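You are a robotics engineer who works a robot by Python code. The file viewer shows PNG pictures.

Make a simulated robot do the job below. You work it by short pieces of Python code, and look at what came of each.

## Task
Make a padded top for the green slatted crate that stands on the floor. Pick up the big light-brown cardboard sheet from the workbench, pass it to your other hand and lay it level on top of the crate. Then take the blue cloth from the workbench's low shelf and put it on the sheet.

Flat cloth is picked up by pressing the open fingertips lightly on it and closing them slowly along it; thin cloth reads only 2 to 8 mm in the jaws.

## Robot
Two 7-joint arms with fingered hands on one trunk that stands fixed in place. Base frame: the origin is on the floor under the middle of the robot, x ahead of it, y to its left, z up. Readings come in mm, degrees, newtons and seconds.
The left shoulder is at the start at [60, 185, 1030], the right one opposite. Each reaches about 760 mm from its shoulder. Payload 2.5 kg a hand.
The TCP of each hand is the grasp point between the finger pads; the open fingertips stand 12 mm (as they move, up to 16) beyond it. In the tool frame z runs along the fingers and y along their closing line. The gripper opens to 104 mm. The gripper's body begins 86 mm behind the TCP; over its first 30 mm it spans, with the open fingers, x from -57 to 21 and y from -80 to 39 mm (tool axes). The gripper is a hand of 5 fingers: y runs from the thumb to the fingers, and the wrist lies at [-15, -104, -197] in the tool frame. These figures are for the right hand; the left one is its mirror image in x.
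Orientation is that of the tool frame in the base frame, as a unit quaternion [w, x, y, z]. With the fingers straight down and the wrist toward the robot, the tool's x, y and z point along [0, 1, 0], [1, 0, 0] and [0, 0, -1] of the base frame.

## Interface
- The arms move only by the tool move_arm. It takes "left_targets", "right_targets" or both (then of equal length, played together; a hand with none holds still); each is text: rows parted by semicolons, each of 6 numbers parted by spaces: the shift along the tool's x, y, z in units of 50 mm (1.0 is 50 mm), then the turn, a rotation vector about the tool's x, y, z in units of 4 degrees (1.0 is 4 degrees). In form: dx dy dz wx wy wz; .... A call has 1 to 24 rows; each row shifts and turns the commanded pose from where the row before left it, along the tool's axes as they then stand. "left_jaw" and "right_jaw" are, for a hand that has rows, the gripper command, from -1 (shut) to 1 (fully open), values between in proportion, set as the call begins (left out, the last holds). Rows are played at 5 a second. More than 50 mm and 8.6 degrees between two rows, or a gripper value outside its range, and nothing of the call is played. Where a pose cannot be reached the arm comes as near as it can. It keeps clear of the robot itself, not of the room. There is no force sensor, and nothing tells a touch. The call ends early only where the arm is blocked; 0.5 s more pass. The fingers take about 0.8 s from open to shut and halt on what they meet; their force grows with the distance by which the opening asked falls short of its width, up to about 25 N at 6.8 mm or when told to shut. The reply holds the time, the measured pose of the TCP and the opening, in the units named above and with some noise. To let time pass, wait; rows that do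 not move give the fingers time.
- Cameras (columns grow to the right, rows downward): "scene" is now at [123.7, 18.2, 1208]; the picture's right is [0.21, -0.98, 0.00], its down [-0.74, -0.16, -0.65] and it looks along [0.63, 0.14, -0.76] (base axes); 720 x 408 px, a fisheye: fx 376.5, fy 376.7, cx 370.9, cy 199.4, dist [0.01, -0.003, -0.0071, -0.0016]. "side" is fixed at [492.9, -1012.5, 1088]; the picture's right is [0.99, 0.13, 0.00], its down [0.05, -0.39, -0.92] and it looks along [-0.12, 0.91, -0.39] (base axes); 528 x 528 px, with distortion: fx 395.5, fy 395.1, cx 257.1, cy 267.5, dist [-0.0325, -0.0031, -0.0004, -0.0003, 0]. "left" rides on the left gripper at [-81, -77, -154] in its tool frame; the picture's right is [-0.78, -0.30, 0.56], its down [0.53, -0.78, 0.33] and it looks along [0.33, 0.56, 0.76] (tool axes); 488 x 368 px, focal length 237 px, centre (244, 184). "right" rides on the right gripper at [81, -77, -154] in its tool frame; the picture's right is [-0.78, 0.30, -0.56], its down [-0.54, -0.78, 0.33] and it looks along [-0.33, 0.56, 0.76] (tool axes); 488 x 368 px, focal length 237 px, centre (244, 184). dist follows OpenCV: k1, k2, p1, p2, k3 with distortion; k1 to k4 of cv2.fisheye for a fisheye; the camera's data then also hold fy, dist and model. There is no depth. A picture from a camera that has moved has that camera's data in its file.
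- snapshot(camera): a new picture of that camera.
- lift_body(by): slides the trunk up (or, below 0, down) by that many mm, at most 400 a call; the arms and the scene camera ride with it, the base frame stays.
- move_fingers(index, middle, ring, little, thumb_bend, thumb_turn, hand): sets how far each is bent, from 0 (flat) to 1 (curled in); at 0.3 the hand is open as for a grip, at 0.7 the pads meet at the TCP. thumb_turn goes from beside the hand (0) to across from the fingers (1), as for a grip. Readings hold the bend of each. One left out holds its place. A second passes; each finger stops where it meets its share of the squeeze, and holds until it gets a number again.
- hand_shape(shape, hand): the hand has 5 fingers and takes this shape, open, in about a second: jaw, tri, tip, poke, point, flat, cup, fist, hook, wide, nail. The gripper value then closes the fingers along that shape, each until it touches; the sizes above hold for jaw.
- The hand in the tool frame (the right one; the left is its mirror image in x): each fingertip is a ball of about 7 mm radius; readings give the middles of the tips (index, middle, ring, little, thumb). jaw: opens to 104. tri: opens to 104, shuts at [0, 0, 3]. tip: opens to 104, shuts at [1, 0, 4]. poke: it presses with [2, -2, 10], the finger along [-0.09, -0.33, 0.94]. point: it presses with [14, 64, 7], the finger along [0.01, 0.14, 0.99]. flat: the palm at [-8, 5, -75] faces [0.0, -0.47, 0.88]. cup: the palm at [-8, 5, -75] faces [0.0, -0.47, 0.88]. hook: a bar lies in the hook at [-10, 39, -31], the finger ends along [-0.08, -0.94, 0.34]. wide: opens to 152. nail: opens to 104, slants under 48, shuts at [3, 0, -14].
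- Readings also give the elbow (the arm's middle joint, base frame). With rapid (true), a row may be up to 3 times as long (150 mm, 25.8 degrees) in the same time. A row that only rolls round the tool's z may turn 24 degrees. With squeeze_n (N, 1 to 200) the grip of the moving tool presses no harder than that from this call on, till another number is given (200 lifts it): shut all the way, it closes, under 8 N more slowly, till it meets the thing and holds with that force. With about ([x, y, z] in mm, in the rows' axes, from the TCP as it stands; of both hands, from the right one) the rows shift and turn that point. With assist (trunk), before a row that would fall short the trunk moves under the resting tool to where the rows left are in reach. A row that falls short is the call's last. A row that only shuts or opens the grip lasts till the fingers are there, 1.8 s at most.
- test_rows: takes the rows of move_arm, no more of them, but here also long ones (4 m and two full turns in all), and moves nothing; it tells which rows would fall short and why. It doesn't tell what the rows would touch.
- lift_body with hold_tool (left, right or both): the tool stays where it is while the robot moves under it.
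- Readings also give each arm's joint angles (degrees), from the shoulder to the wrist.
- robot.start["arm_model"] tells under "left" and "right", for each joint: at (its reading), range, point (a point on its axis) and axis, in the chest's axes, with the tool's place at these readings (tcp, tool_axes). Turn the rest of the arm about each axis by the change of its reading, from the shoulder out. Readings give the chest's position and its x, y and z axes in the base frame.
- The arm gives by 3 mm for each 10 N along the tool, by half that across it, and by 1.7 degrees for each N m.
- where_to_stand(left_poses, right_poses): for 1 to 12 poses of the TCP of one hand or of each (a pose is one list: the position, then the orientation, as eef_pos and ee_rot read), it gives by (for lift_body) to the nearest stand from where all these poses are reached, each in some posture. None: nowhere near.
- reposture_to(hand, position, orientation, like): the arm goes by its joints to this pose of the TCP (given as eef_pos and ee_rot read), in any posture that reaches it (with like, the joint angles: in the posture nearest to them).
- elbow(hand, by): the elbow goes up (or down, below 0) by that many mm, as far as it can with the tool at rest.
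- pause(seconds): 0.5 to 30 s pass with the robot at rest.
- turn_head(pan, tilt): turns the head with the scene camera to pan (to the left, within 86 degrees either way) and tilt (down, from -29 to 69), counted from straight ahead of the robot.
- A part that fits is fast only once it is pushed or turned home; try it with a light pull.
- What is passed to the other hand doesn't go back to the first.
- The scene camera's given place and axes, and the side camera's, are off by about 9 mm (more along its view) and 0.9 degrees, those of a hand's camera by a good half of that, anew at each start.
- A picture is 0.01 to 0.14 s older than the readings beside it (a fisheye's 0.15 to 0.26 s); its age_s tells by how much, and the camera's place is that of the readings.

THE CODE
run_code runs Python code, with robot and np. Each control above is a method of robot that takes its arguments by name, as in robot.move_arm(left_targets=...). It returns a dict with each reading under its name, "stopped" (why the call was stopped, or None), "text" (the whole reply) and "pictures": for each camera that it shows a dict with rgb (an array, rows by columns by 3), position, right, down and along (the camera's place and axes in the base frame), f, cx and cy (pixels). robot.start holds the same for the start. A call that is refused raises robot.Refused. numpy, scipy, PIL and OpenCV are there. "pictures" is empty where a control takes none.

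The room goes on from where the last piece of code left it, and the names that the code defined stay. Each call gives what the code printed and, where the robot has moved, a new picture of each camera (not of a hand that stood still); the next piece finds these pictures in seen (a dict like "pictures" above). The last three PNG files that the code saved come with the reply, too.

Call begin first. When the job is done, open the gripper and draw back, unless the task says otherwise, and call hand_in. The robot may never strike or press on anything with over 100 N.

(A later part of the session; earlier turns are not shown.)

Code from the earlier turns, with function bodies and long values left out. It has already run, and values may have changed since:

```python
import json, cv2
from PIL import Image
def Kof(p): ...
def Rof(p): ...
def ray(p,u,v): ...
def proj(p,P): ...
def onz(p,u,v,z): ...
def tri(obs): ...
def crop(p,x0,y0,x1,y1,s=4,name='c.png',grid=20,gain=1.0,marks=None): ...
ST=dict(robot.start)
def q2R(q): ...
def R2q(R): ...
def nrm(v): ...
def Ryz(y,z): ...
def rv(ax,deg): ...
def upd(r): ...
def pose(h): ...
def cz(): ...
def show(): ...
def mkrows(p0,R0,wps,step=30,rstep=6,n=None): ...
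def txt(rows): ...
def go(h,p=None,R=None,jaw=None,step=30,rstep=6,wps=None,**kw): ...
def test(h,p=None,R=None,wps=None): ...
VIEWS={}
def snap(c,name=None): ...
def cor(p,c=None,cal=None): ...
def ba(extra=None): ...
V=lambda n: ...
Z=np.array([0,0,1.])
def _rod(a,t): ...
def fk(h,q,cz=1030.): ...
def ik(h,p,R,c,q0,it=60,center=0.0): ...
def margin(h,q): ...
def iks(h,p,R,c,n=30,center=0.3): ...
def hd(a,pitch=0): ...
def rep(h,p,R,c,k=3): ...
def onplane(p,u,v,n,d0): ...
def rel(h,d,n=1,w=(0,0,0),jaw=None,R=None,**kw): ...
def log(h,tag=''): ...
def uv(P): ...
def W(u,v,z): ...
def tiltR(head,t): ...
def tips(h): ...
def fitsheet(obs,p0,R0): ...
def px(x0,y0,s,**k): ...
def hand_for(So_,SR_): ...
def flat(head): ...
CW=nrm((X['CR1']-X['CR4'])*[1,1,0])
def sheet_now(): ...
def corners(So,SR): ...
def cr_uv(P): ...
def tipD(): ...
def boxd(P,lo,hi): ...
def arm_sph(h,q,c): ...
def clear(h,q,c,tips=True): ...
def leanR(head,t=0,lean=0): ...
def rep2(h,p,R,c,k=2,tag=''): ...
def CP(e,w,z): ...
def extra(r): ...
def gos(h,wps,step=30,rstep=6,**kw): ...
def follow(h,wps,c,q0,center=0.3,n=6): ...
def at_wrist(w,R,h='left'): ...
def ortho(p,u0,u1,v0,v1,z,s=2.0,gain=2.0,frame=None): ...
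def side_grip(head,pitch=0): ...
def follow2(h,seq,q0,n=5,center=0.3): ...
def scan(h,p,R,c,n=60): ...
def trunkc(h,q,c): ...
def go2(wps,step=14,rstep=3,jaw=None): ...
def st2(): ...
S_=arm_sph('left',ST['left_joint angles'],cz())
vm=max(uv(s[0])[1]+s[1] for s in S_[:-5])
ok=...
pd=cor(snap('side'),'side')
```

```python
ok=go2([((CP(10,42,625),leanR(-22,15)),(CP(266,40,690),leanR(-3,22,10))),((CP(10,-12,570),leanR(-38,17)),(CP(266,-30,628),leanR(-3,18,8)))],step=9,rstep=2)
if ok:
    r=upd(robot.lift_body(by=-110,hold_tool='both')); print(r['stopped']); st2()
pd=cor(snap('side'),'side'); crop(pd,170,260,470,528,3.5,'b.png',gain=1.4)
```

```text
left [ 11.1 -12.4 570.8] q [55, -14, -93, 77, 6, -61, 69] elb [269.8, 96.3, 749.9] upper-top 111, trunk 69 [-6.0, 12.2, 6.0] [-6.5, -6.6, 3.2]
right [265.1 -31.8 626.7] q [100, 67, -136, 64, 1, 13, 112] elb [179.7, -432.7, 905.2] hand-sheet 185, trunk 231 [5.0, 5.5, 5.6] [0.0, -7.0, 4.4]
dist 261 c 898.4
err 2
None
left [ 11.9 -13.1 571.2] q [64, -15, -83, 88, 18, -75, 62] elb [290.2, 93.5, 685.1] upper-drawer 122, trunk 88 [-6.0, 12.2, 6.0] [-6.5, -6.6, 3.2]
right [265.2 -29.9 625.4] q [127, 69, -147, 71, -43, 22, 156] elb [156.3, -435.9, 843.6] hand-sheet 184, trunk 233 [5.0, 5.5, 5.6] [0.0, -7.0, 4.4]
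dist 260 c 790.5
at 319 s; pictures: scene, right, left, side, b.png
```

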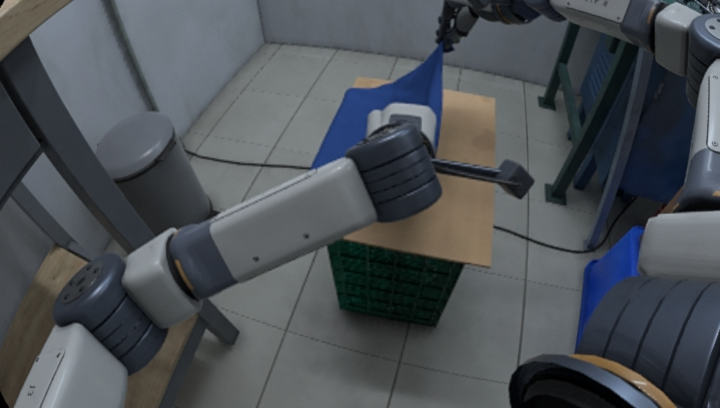

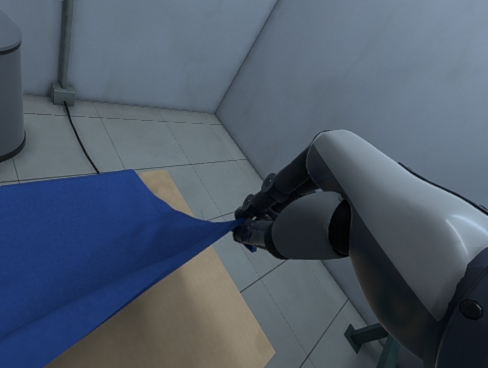

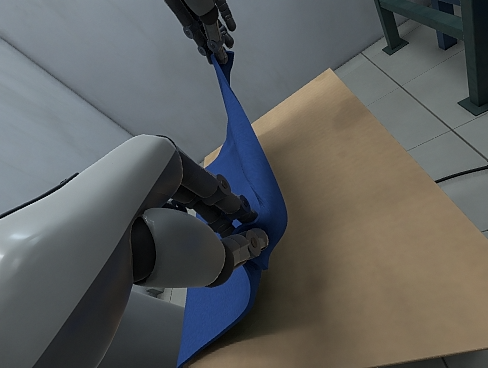

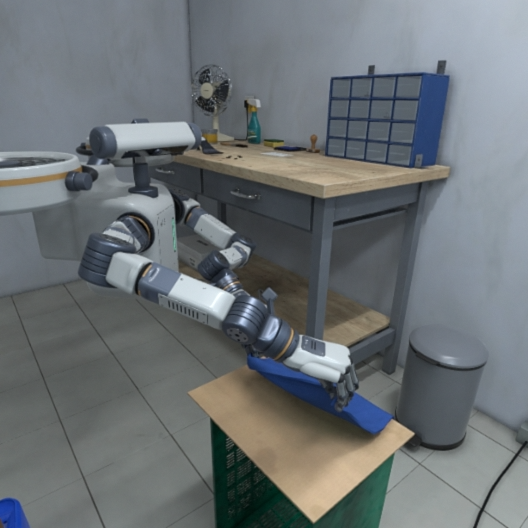

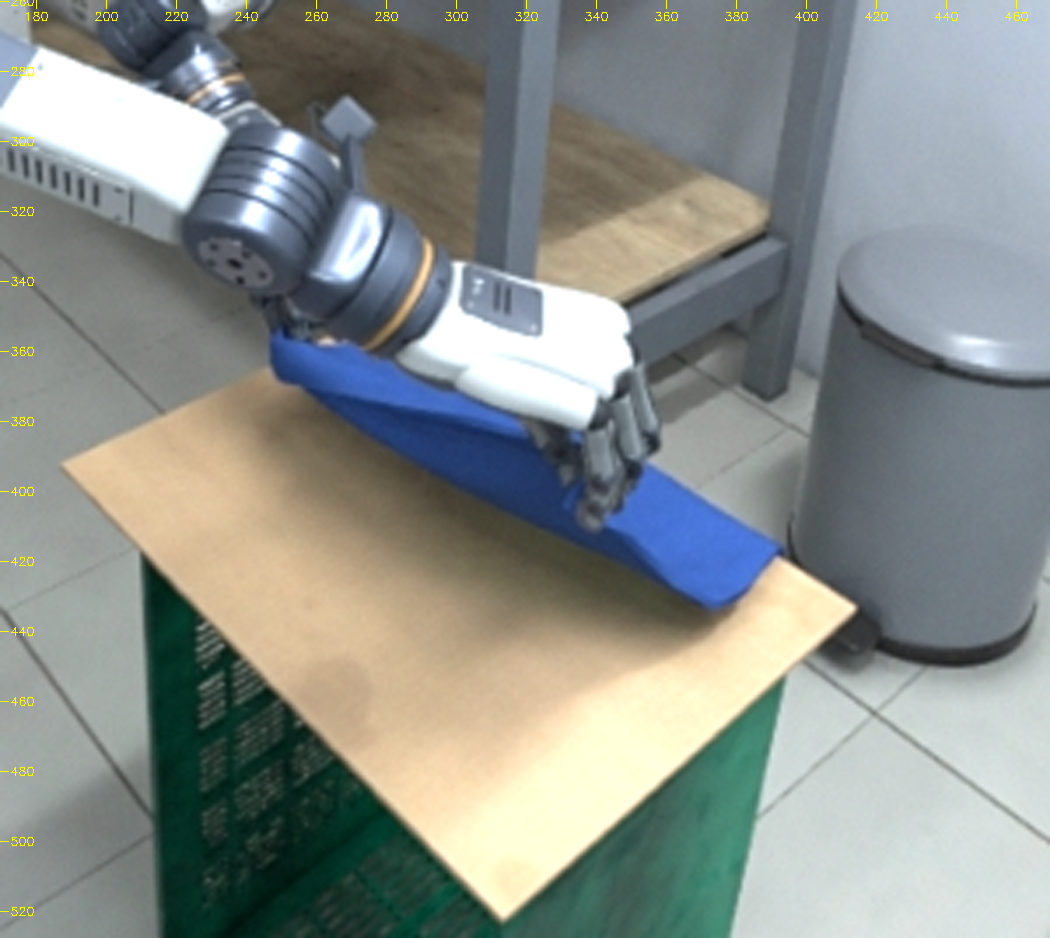

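```python
ok=go2([((CP(10,-55,525),leanR(-50,18)),(CP(266,-100,560),leanR(-3,15,8))),((CP(10,-75,505),leanR(-56,18)),(CP(266,-142,505),leanR(0,12,8)))],step=8,rstep=2)
pd=cor(snap('side'),'side'); ps=cor(snap('scene'),'scene'); pr=cor(snap('right'),'right'); pl=cor(snap('left'),'left')
def CF(w,e,z): return CP(e,w,z)
def maps(ps_,gain=1.5,z=476,name='a.png'):
    Image.fromarray(np.hstack([ortho(p,-200,210,-100,380,z,1.25,gain,CF) for p in ps_])).save(name)
maps([ps,pr,pd]); crop(pl,130,0,488,368,3,'c.png',gain=1.6)
```

```text
left [  8.6 -76.4 505.2] q [62, -17, -93, 80, 20, -53, 56] elb [280.5, 85.3, 663.0] hand-sheet 66, trunk 80 [-6.0, 12.2, 6.0] [-7.6, -6.9, 2.5]
right [ 264.9 -140.9  504.7] q [88, 74, -121, 48, -14, 37, 115] elb [150.2, -439.2, 772.5] hand-sheet 64, trunk 238 [5.0, 5.5, 5.6] [0.0, -7.0, 4.4]
dist 264 c 783.3
err 2
at 324 s; pictures: scene, right, left, side, a.png, c.png
```

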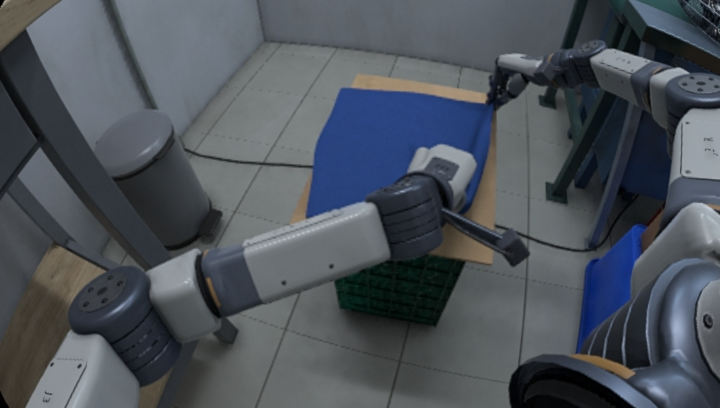

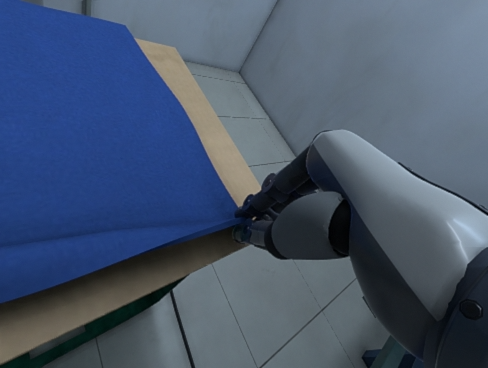

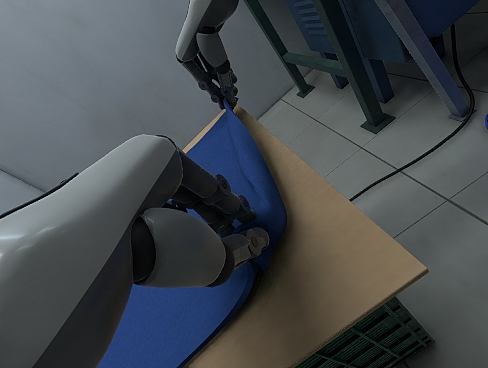

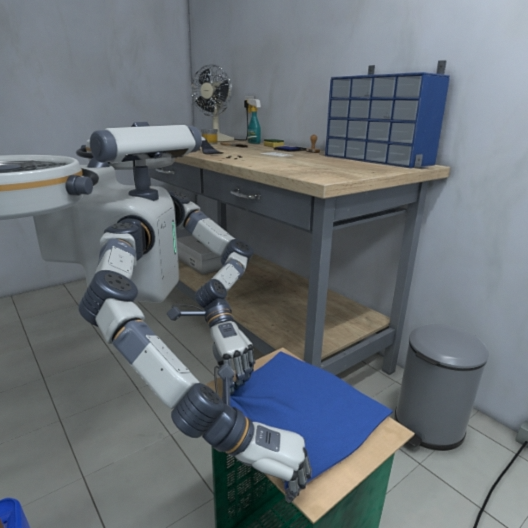

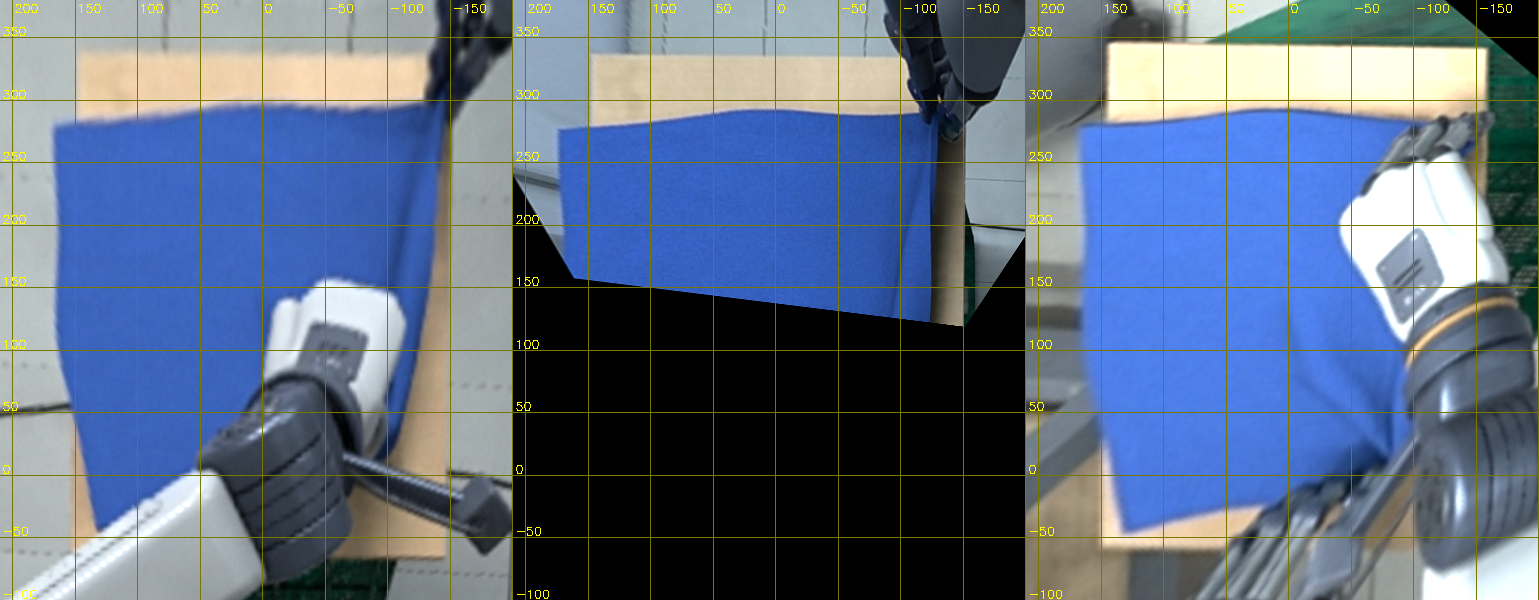

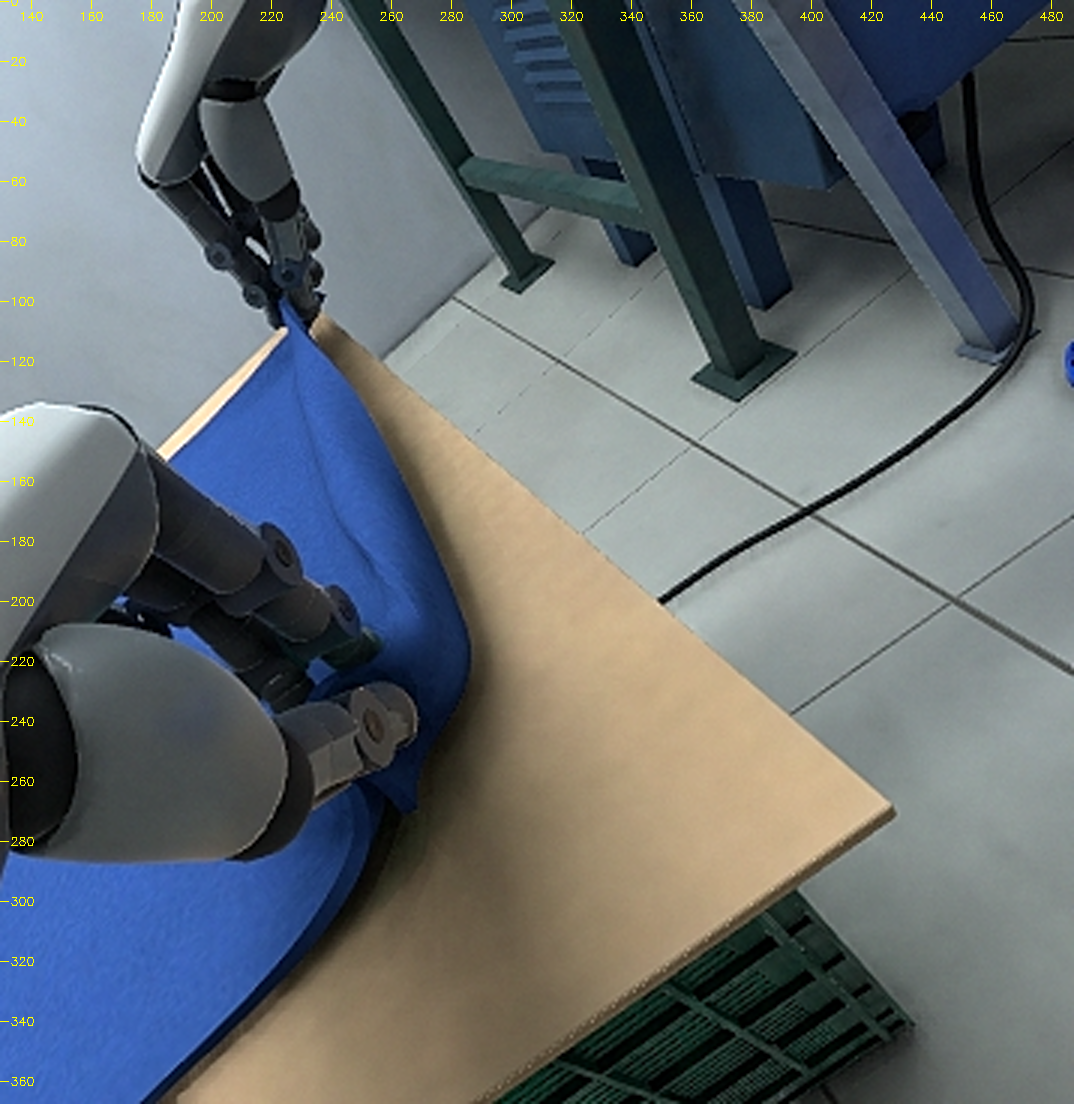

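```python
RLn=pose('left')[1]
rel('left',-Z*5,n=2)
rel('left',[0,0,0],n=4,jaw=-0.5); log('left')
rel('left',Z*8,n=3,jaw=0.0); log('left')
rel('left',Z*45,n=5); log('left')
pl=cor(snap('left'),'left'); crop(pl,130,0,488,368,3,'c.png',gain=1.6)
```

```text
[ 342.8 -316.3  499. ] z [0.17, -0.26, -0.951] w 26.7 [0.59, 0.6, 0.6, 0.6, 0.59, 1.0] [10.9, 20.7, 3.8] [-0.9, -20.9, 3.0] c 783.2
 [ 343.5 -315.6  507.8] z [0.17, -0.26, -0.951] w 51.0 [0.5, 0.5, 0.5, 0.5, 0.5, 1.0] [11.7, 33.0, 3.5] [0.3, -33.6, 2.6] c 783.3
 [ 341.3 -314.2  552.4] z [0.171, -0.262, -0.95] w 51.2 [0.5, 0.5, 0.5, 0.5, 0.5, 1.0] [11.7, 33.0, 3.5] [0.3, -33.6, 2.6] c 783.2
at 329 s; pictures: scene, left, side, c.png
```

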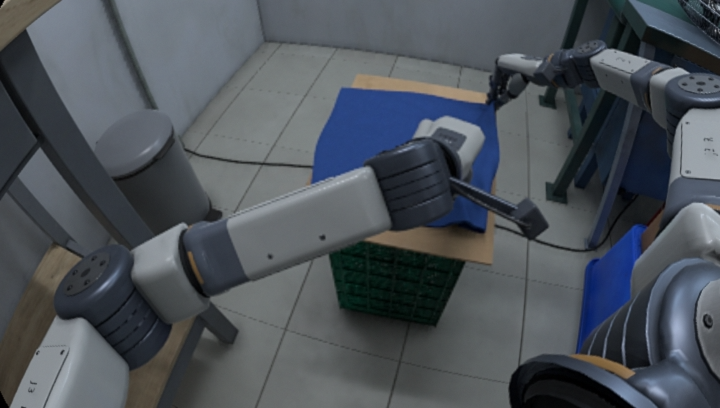

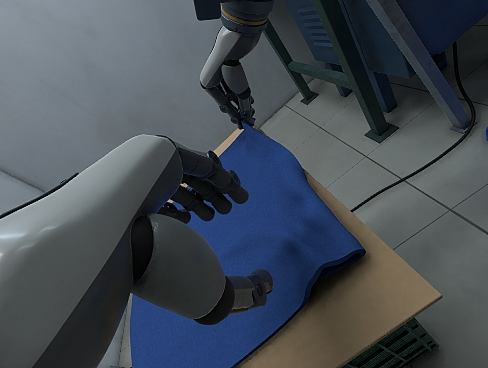

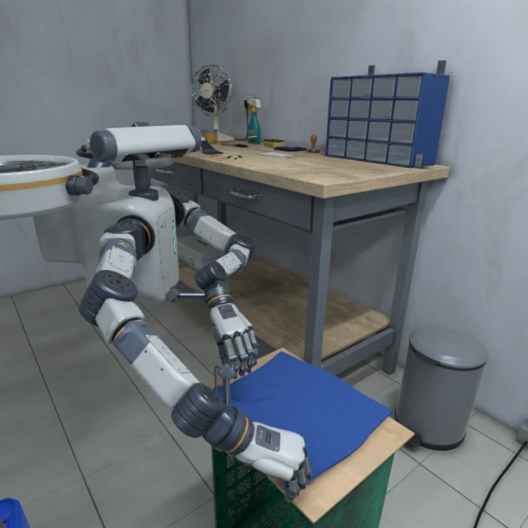

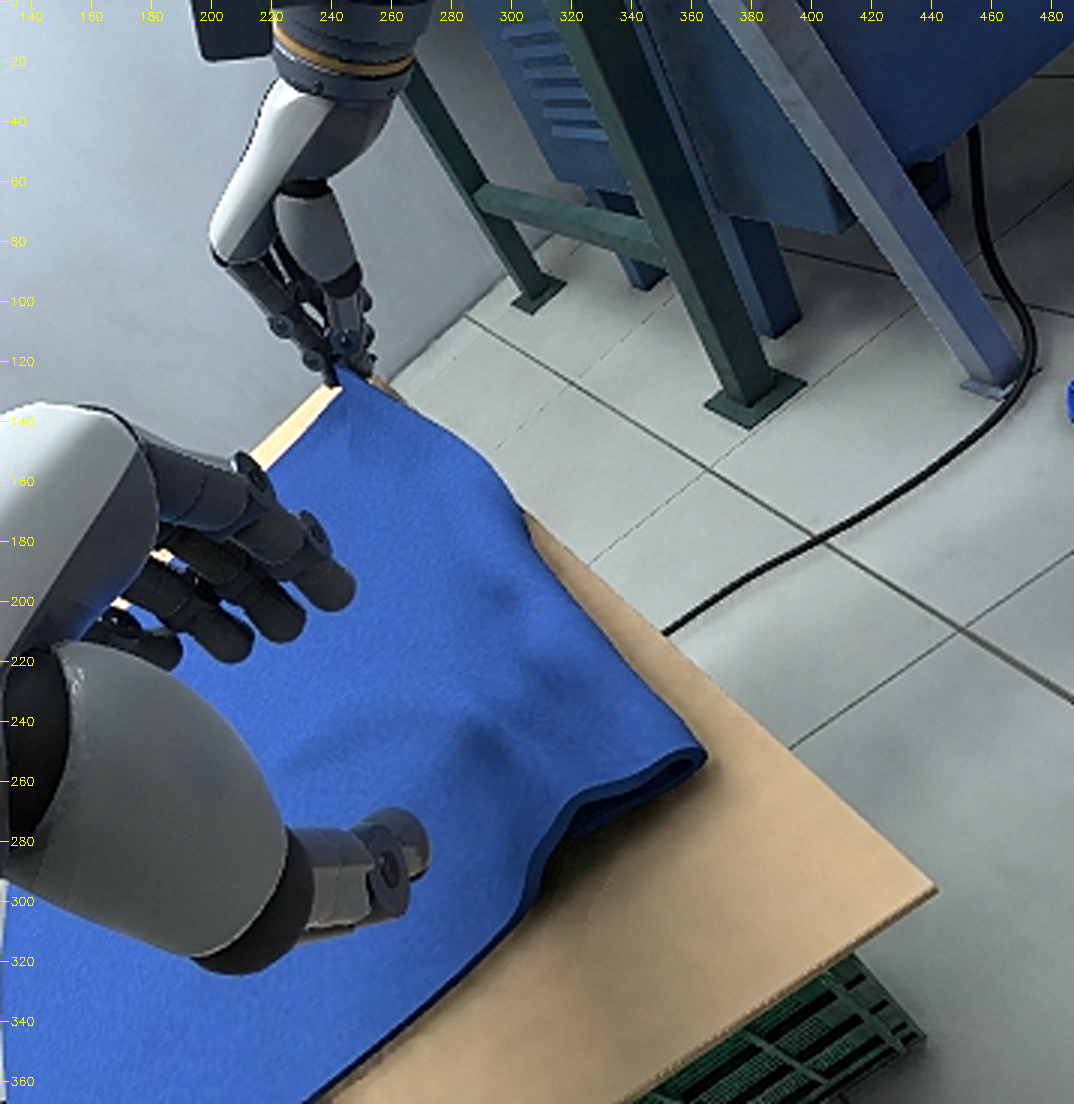

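```python
rel('right',-Z*8-CW*4,n=3)
rel('right',[0,0,0],n=4,jaw=-0.5); log('right')
rel('right',Z*10,n=3,jaw=0.1); rel('right',Z*70,n=6); log('right')
gos('left',[(CP(-20,20,610),leanR(-40,18)),(CP(-130,190,600),leanR(-25,15))],step=20,rstep=4)
upd(robot.lift_body(by=150))
pd=cor(snap('side'),'side'); ps=cor(snap('scene'),'scene'); pr=cor(snap('right'),'right'); pl=cor(snap('left'),'left')
maps([ps,pl,pd]); st2()
```

```text
[ 485.6 -538.6  497.9] z [0.201, 0.147, -0.968] w 25.9 [0.6, 0.6, 0.6, 0.6, 0.6, 1.0] [-11.2, 20.3, 3.9] [0.4, -22.5, 2.7] c 783.2
 [ 485.9 -539.9  578.2] z [0.202, 0.146, -0.968] w 55.6 [0.48, 0.48, 0.48, 0.48, 0.49, 1.0] [-10.5, 35.7, 4.5] [-0.1, -36.2, 3.4] c 783.2
STOP stopped in row 16 (left hand): the arm was blocked; the commanded pose is now the measured one
left [398.3 -95.2 604.7] err 73 q [78, 18, -85, 124, 30, -83, 75] elb [318.5, 251.4, 735.9] c 785.9 upper-drawer -11, trunk 106
left [-97.3 124.1 694.5] q [79, 18, -84, 124, 32, -83, 75] elb [319.1, 251.6, 821.7] upper-top -28, trunk 107 [-6.0, 33.3, 4.5] [0.3, -33.6, 2.6]
right [ 265.6 -145.9  668.8] q [109, 80, -124, 54, -38, 44, 134] elb [125.4, -445.7, 878.8] hand-sheet 227, trunk 244 [6.0, 36.2, 4.5] [-0.1, -36.2, 3.4]
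dist 453 c 868.3
at 340 s; pictures: scene, right, left, side, a.png
```

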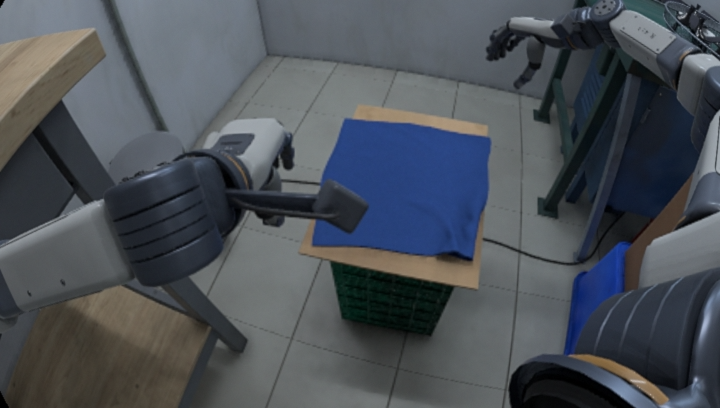

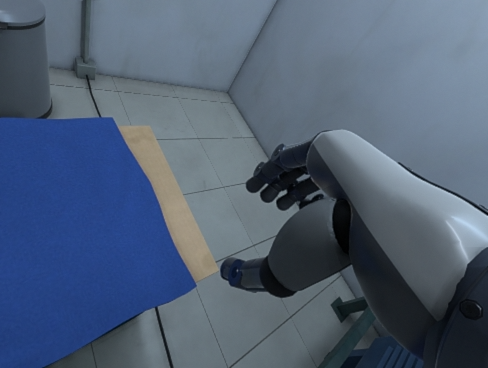

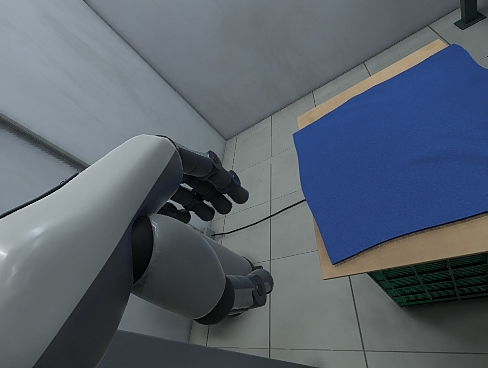

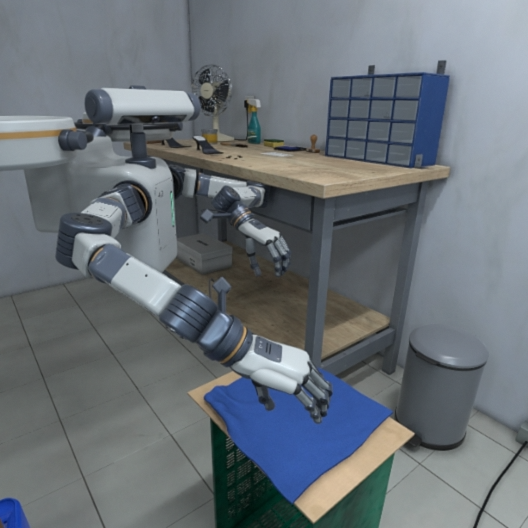

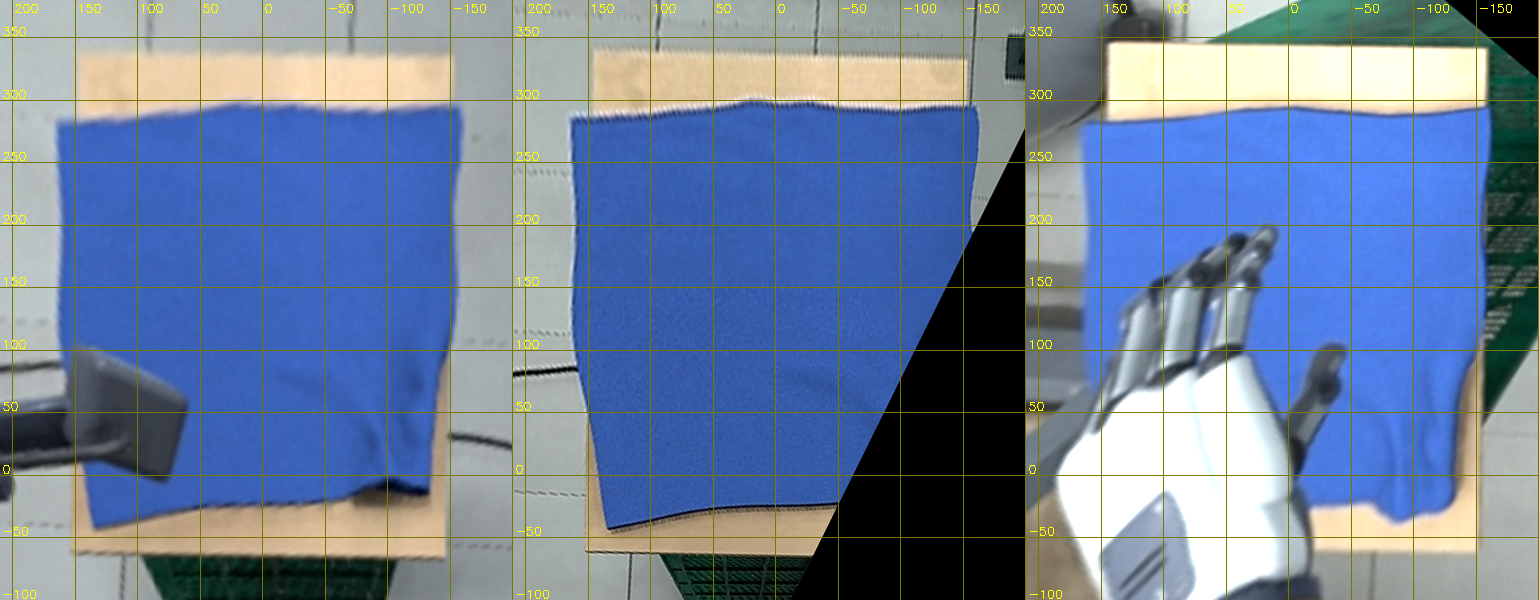

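```python
print('last stop:',ST['stopped']); print('elbow uv',uv(ST['left_elbow']))
r=upd(robot.lift_body(by=-70)); print(r['stopped']); st2(); print('elbow uv',uv(ST['left_elbow']))
wp=[(CP(-60,70,622),leanR(-35,17)),(CP(-20,20,622),leanR(-40,18))]
follow('left',wp,cz(),ST['left_joint angles'],n=4); print(test('left',wps=wp))
pd=cor(snap('side'),'side'); crop(pd,160,130,360,290,5,'b.png',gain=1.6)
```

```text
last stop: the arm was blocked; the commanded pose is now the measured one
elbow uv [292.7   5.7 821.7]
None
left [-98.4 123.8 625.4] q [79, 18, -84, 124, 32, -83, 75] elb [317.3, 249.1, 751.9] upper-handle -12, trunk 106 [-6.0, 33.3, 4.5] [0.3, -33.6, 2.6]
right [ 265.4 -146.8  599.3] q [109, 80, -125, 54, -37, 44, 133] elb [125.9, -447.9, 812.5] hand-sheet 159, trunk 244 [6.0, 36.2, 4.5] [-0.1, -36.2, 3.4]
dist 454 c 802.3
elbow uv [292.2   2.7 751.9]
   [76, 12, -83, 119, 29, -83, 72] elb [269. -14. 740.] upper-drawer 7, trunk 105
   [75, 6, -83, 114, 28, -82, 70] elb [248. -33. 734.] upper-drawer 26, trunk 103
   [74, 0, -83, 108, 27, -80, 68] elb [230. -51. 732.] upper-drawer 44, trunk 105
   [74, -5, -83, 102, 26, -77, 66] elb [215. -71. 731.] upper-drawer 64, trunk 107
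every row is in reach
left fingertips at the last pose, as now bent (base frame): [[407.0, -250.0, 629.0], [418.0, -237.0, 629.0], [428.0, -225.0, 633.0], [436.0, -211.0, 644.0], [362.0, -205.0, 609.0]]
at 341 s; pictures: scene, right, left, side, b.png
```

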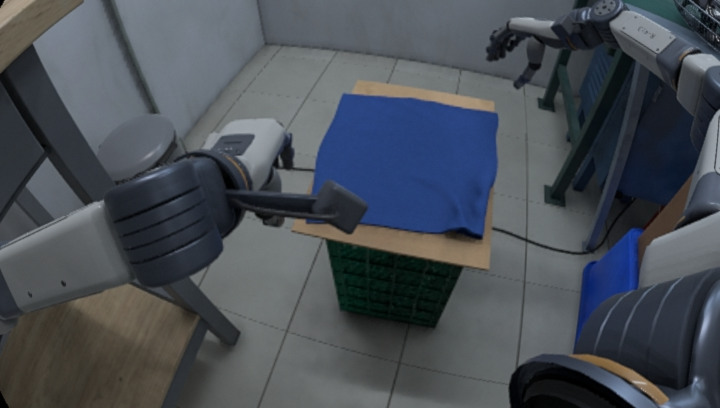

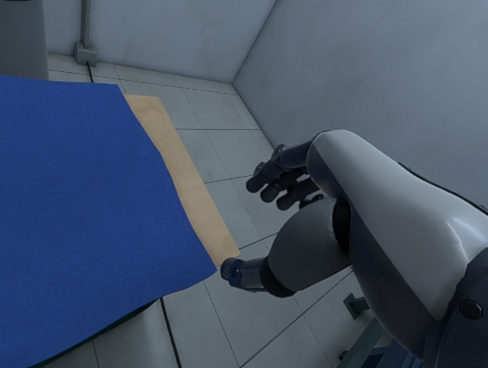

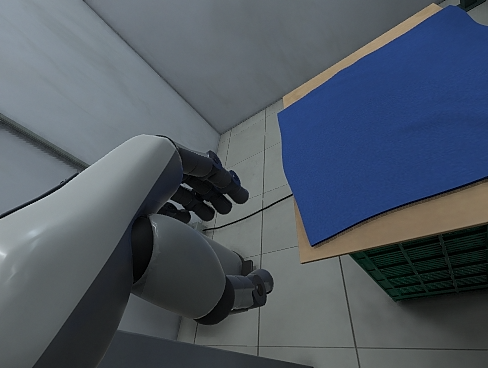

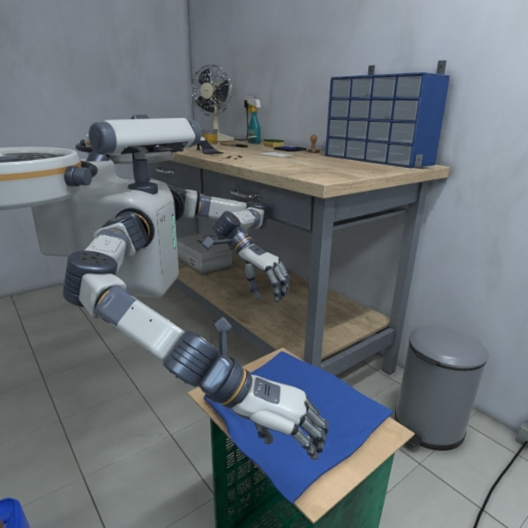

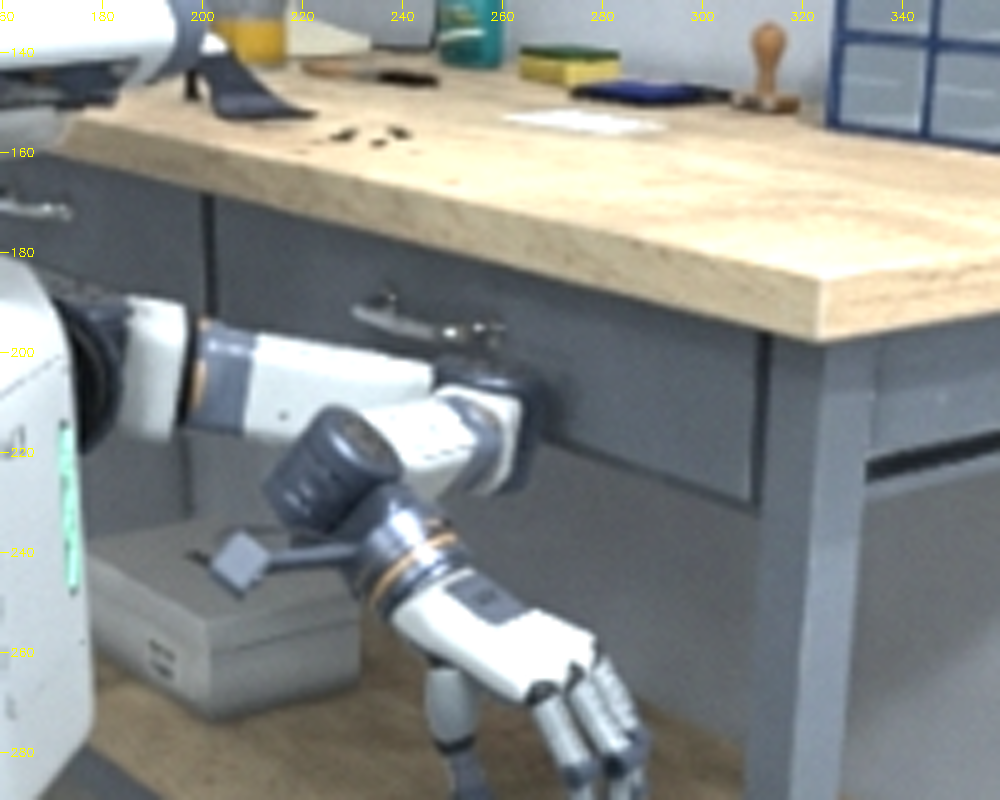

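```python
v0=uv(ST['left_elbow'])[1]
for w in [(CP(-80,98,624),leanR(-32,16)),(CP(-55,65,624),leanR(-36,17)),(CP(-20,20,624),leanR(-40,18))]:
    ok=gos('left',[w],step=8,rstep=2); v1=uv(ST['left_elbow'])[1]; print('elbow v',v1)
    if not ok or v1>v0: break
    v0=v1
```

```text
left [ 392.7 -127.   624.1] err 0 q [78, 12, -84, 120, 31, -83, 74] elb [322.5, 221.2, 748.5] c 802.3 upper-drawer 6, trunk 104
elbow v -12.823748595913765
left [ 389.6 -168.1  622.9] err 1 q [80, 5, -85, 113, 31, -80, 72] elb [326.8, 188.0, 752.8] c 798.3 upper-drawer 26, trunk 106
elbow v -32.683403530032194
left [ 383.7 -224.5  625.3] err 2 q [83, -4, -89, 102, 32, -72, 73] elb [323.8, 147.8, 766.6] c 798.7 upper-top 46, trunk 108
elbow v -62.65690841172993
at 346 s; pictures: scene, left, side
```

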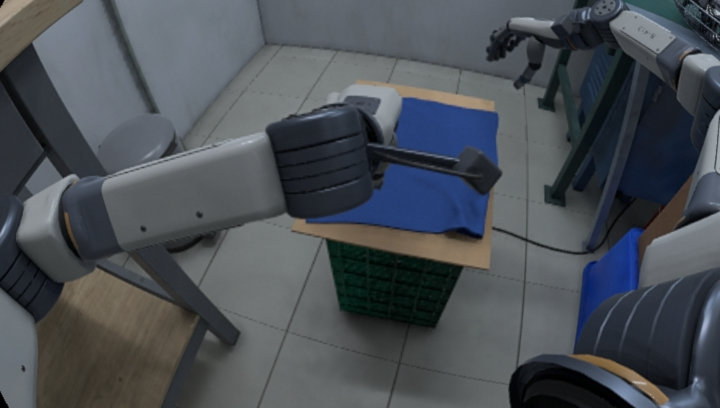

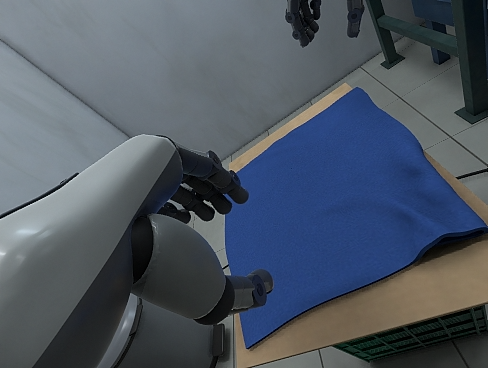

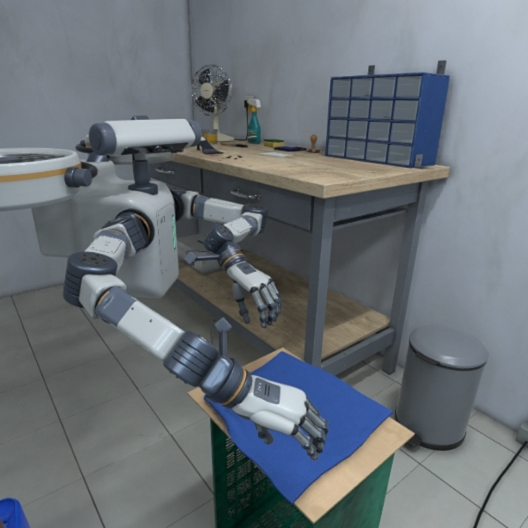

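```python
def maxv(h): return max(uv(s[0])[1]+s[1] for s in arm_sph(h,ST[h+'_joint angles'],cz())[:-5])
ok=gos('left',[(CP(10,-25,624),leanR(-42,18))],step=8,rstep=2); print('max v',maxv('left'))
for by in(90,90,120,150):
    if not ok or maxv('left')>-35: print('not lifting'); break
    r=upd(robot.lift_body(by=by)); print(r['stopped'],cz(),'max v',maxv('left'),uv(ST['left_elbow']))
    if r['stopped']: break
st2()
```

```text
left [ 378.6 -279.5  624.5] err 2 q [82, -15, -88, 89, 32, -70, 70] elb [312.9, 95.3, 764.3] c 798.7 upper-top 78, trunk 106
max v -44.93964128889246
None 886.2 max v -44.13487008572234 [ 181.7 -105.8  856.8]
None 977.2 max v -44.14231481277997 [ 184.3 -104.3  947.9]
None 1098.2 max v -44.25961362753479 [ 182.4 -106.6 1068.3]
None 1247.0 max v -44.10919098895026 [ 183.8 -104.9 1219.7]
left [  11.9  -25.2 1073.8] q [83, -15, -89, 89, 33, -69, 71] elb [314.5, 96.4, 1219.7] upper-top 269, trunk 106 [-6.0, 33.3, 4.5] [0.3, -33.6, 2.6]
right [ 264.4 -146.1 1049.3] q [112, 79, -128, 54, -36, 44, 133] elb [126.1, -448.4, 1262.6] upper-top 580, trunk 244 [6.0, 36.2, 4.5] [-0.1, -36.2, 3.4]
dist 281 c 1247.0
at 355 s; pictures: scene, right, left, side
```

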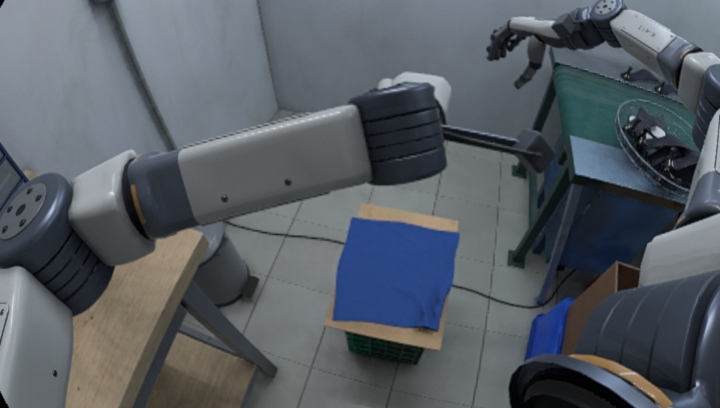

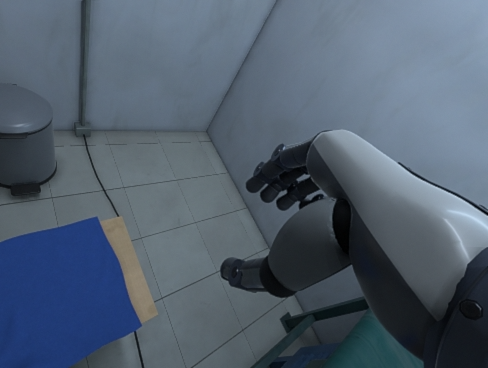

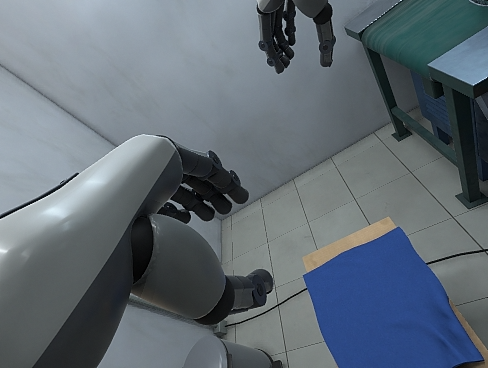

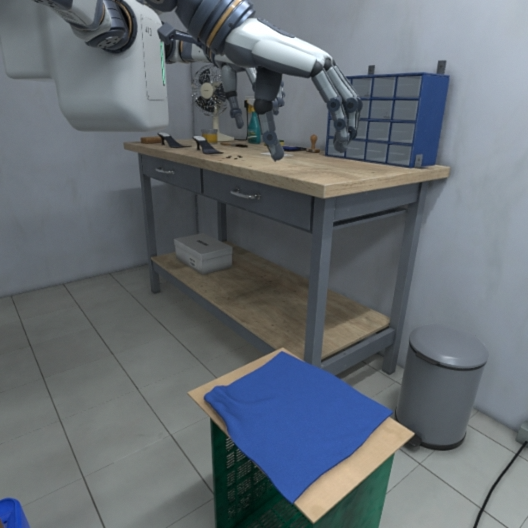

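```python
upd(robot.lift_body(by=31))
rel('right',Z*60,n=4,jaw=1)
gos('left',[([450,-100,1200],leanR(-25,25)),([470,120,1330],leanR(-15,35))],step=25,rstep=4,jaw=1)
upd(robot.turn_head(pan=25,tilt=58)); a=snap('scene'); d=snap('side')
A=np.vstack([VIEWS['scene5']['rgb'],a['rgb']]); Image.fromarray(cv2.resize(np.clip(A*1.3,0,255).astype(np.uint8),None,fx=1.5,fy=1.5,interpolation=cv2.INTER_CUBIC)).save('a.png')
B=np.vstack([VIEWS['side0']['rgb'][90:290,120:470],d['rgb'][90:290,120:470]]); Image.fromarray(cv2.resize(np.clip(B*1.3,0,255).astype(np.uint8),None,fx=3,fy=3,interpolation=cv2.INTER_CUBIC)).save('b.png')
def shift(i0,i1,x0,y0,x1,y1,m=5):
    g=lambda im: cv2.cvtColor(im,cv2.COLOR_RGB2GRAY)
    r=cv2.matchTemplate(g(i1)[y0-m:y1+m,x0-m:x1+m],g(i0)[y0:y1,x0:x1],cv2.TM_CCOEFF_NORMED); _,s,_,l=cv2.minMaxLoc(r); return l[0]-m,l[1]-m,round(s,2)
for n,b in dict(handle=(226,186,264,203),leg=(300,240,335,300),box=(172,230,235,275),stamp=(304,132,324,155),sponge=(260,136,305,153),cabinet=(400,100,445,160),bin=(405,322,490,370),crate=(208,470,240,520)).items(): print(n,shift(VIEWS['side0']['rgb'],d['rgb'],*b))
upd(robot.turn_head(pan=-30,tilt=58)); ps=cor(snap('scene'),'scene'); pd=cor(d,'side'); maps([ps,pd],name='c.png'); show()
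```

```text
left [ 470.5  119.9 1331.6] err 2 q [101, 59, -63, 127, 59, -73, 56] elb [210.7, 406.8, 1318.4] c 1278.6 upper-top 350, trunk 149
handle (0, 0, 0.97)
leg (0, -1, 0.86)
box (0, 0, 0.98)
stamp (0, 0, 0.98)
sponge (0, 0, 1.0)
cabinet (0, 0, 1.0)
bin (0, 0, 1.0)
crate (0, 0, 0.96)
left [ 470.7  119.9 1331.2] y [0.79, -0.22, 0.57] z [0.55, -0.14, -0.82] w 96.1 q [101.0, 58.9, -62.8, 127.1, 58.5, -73.1, 55.8] elb [210.7, 406.8, 1318.4]
right [ 484.8 -540.  1138.8] y [0.98, 0.0, 0.2] z [0.2, 0.15, -0.97] w 98.7 q [119.8, 80.1, -121.5, 54.6, -50.9, 52.8, 143.8] elb [120.1, -450.9, 1301.1]
chest [-0.6, 0.1, 1278.7] t 367.1 stopped None
at 367 s; pictures: scene, right, left, side, a.png, b.png, c.png
```

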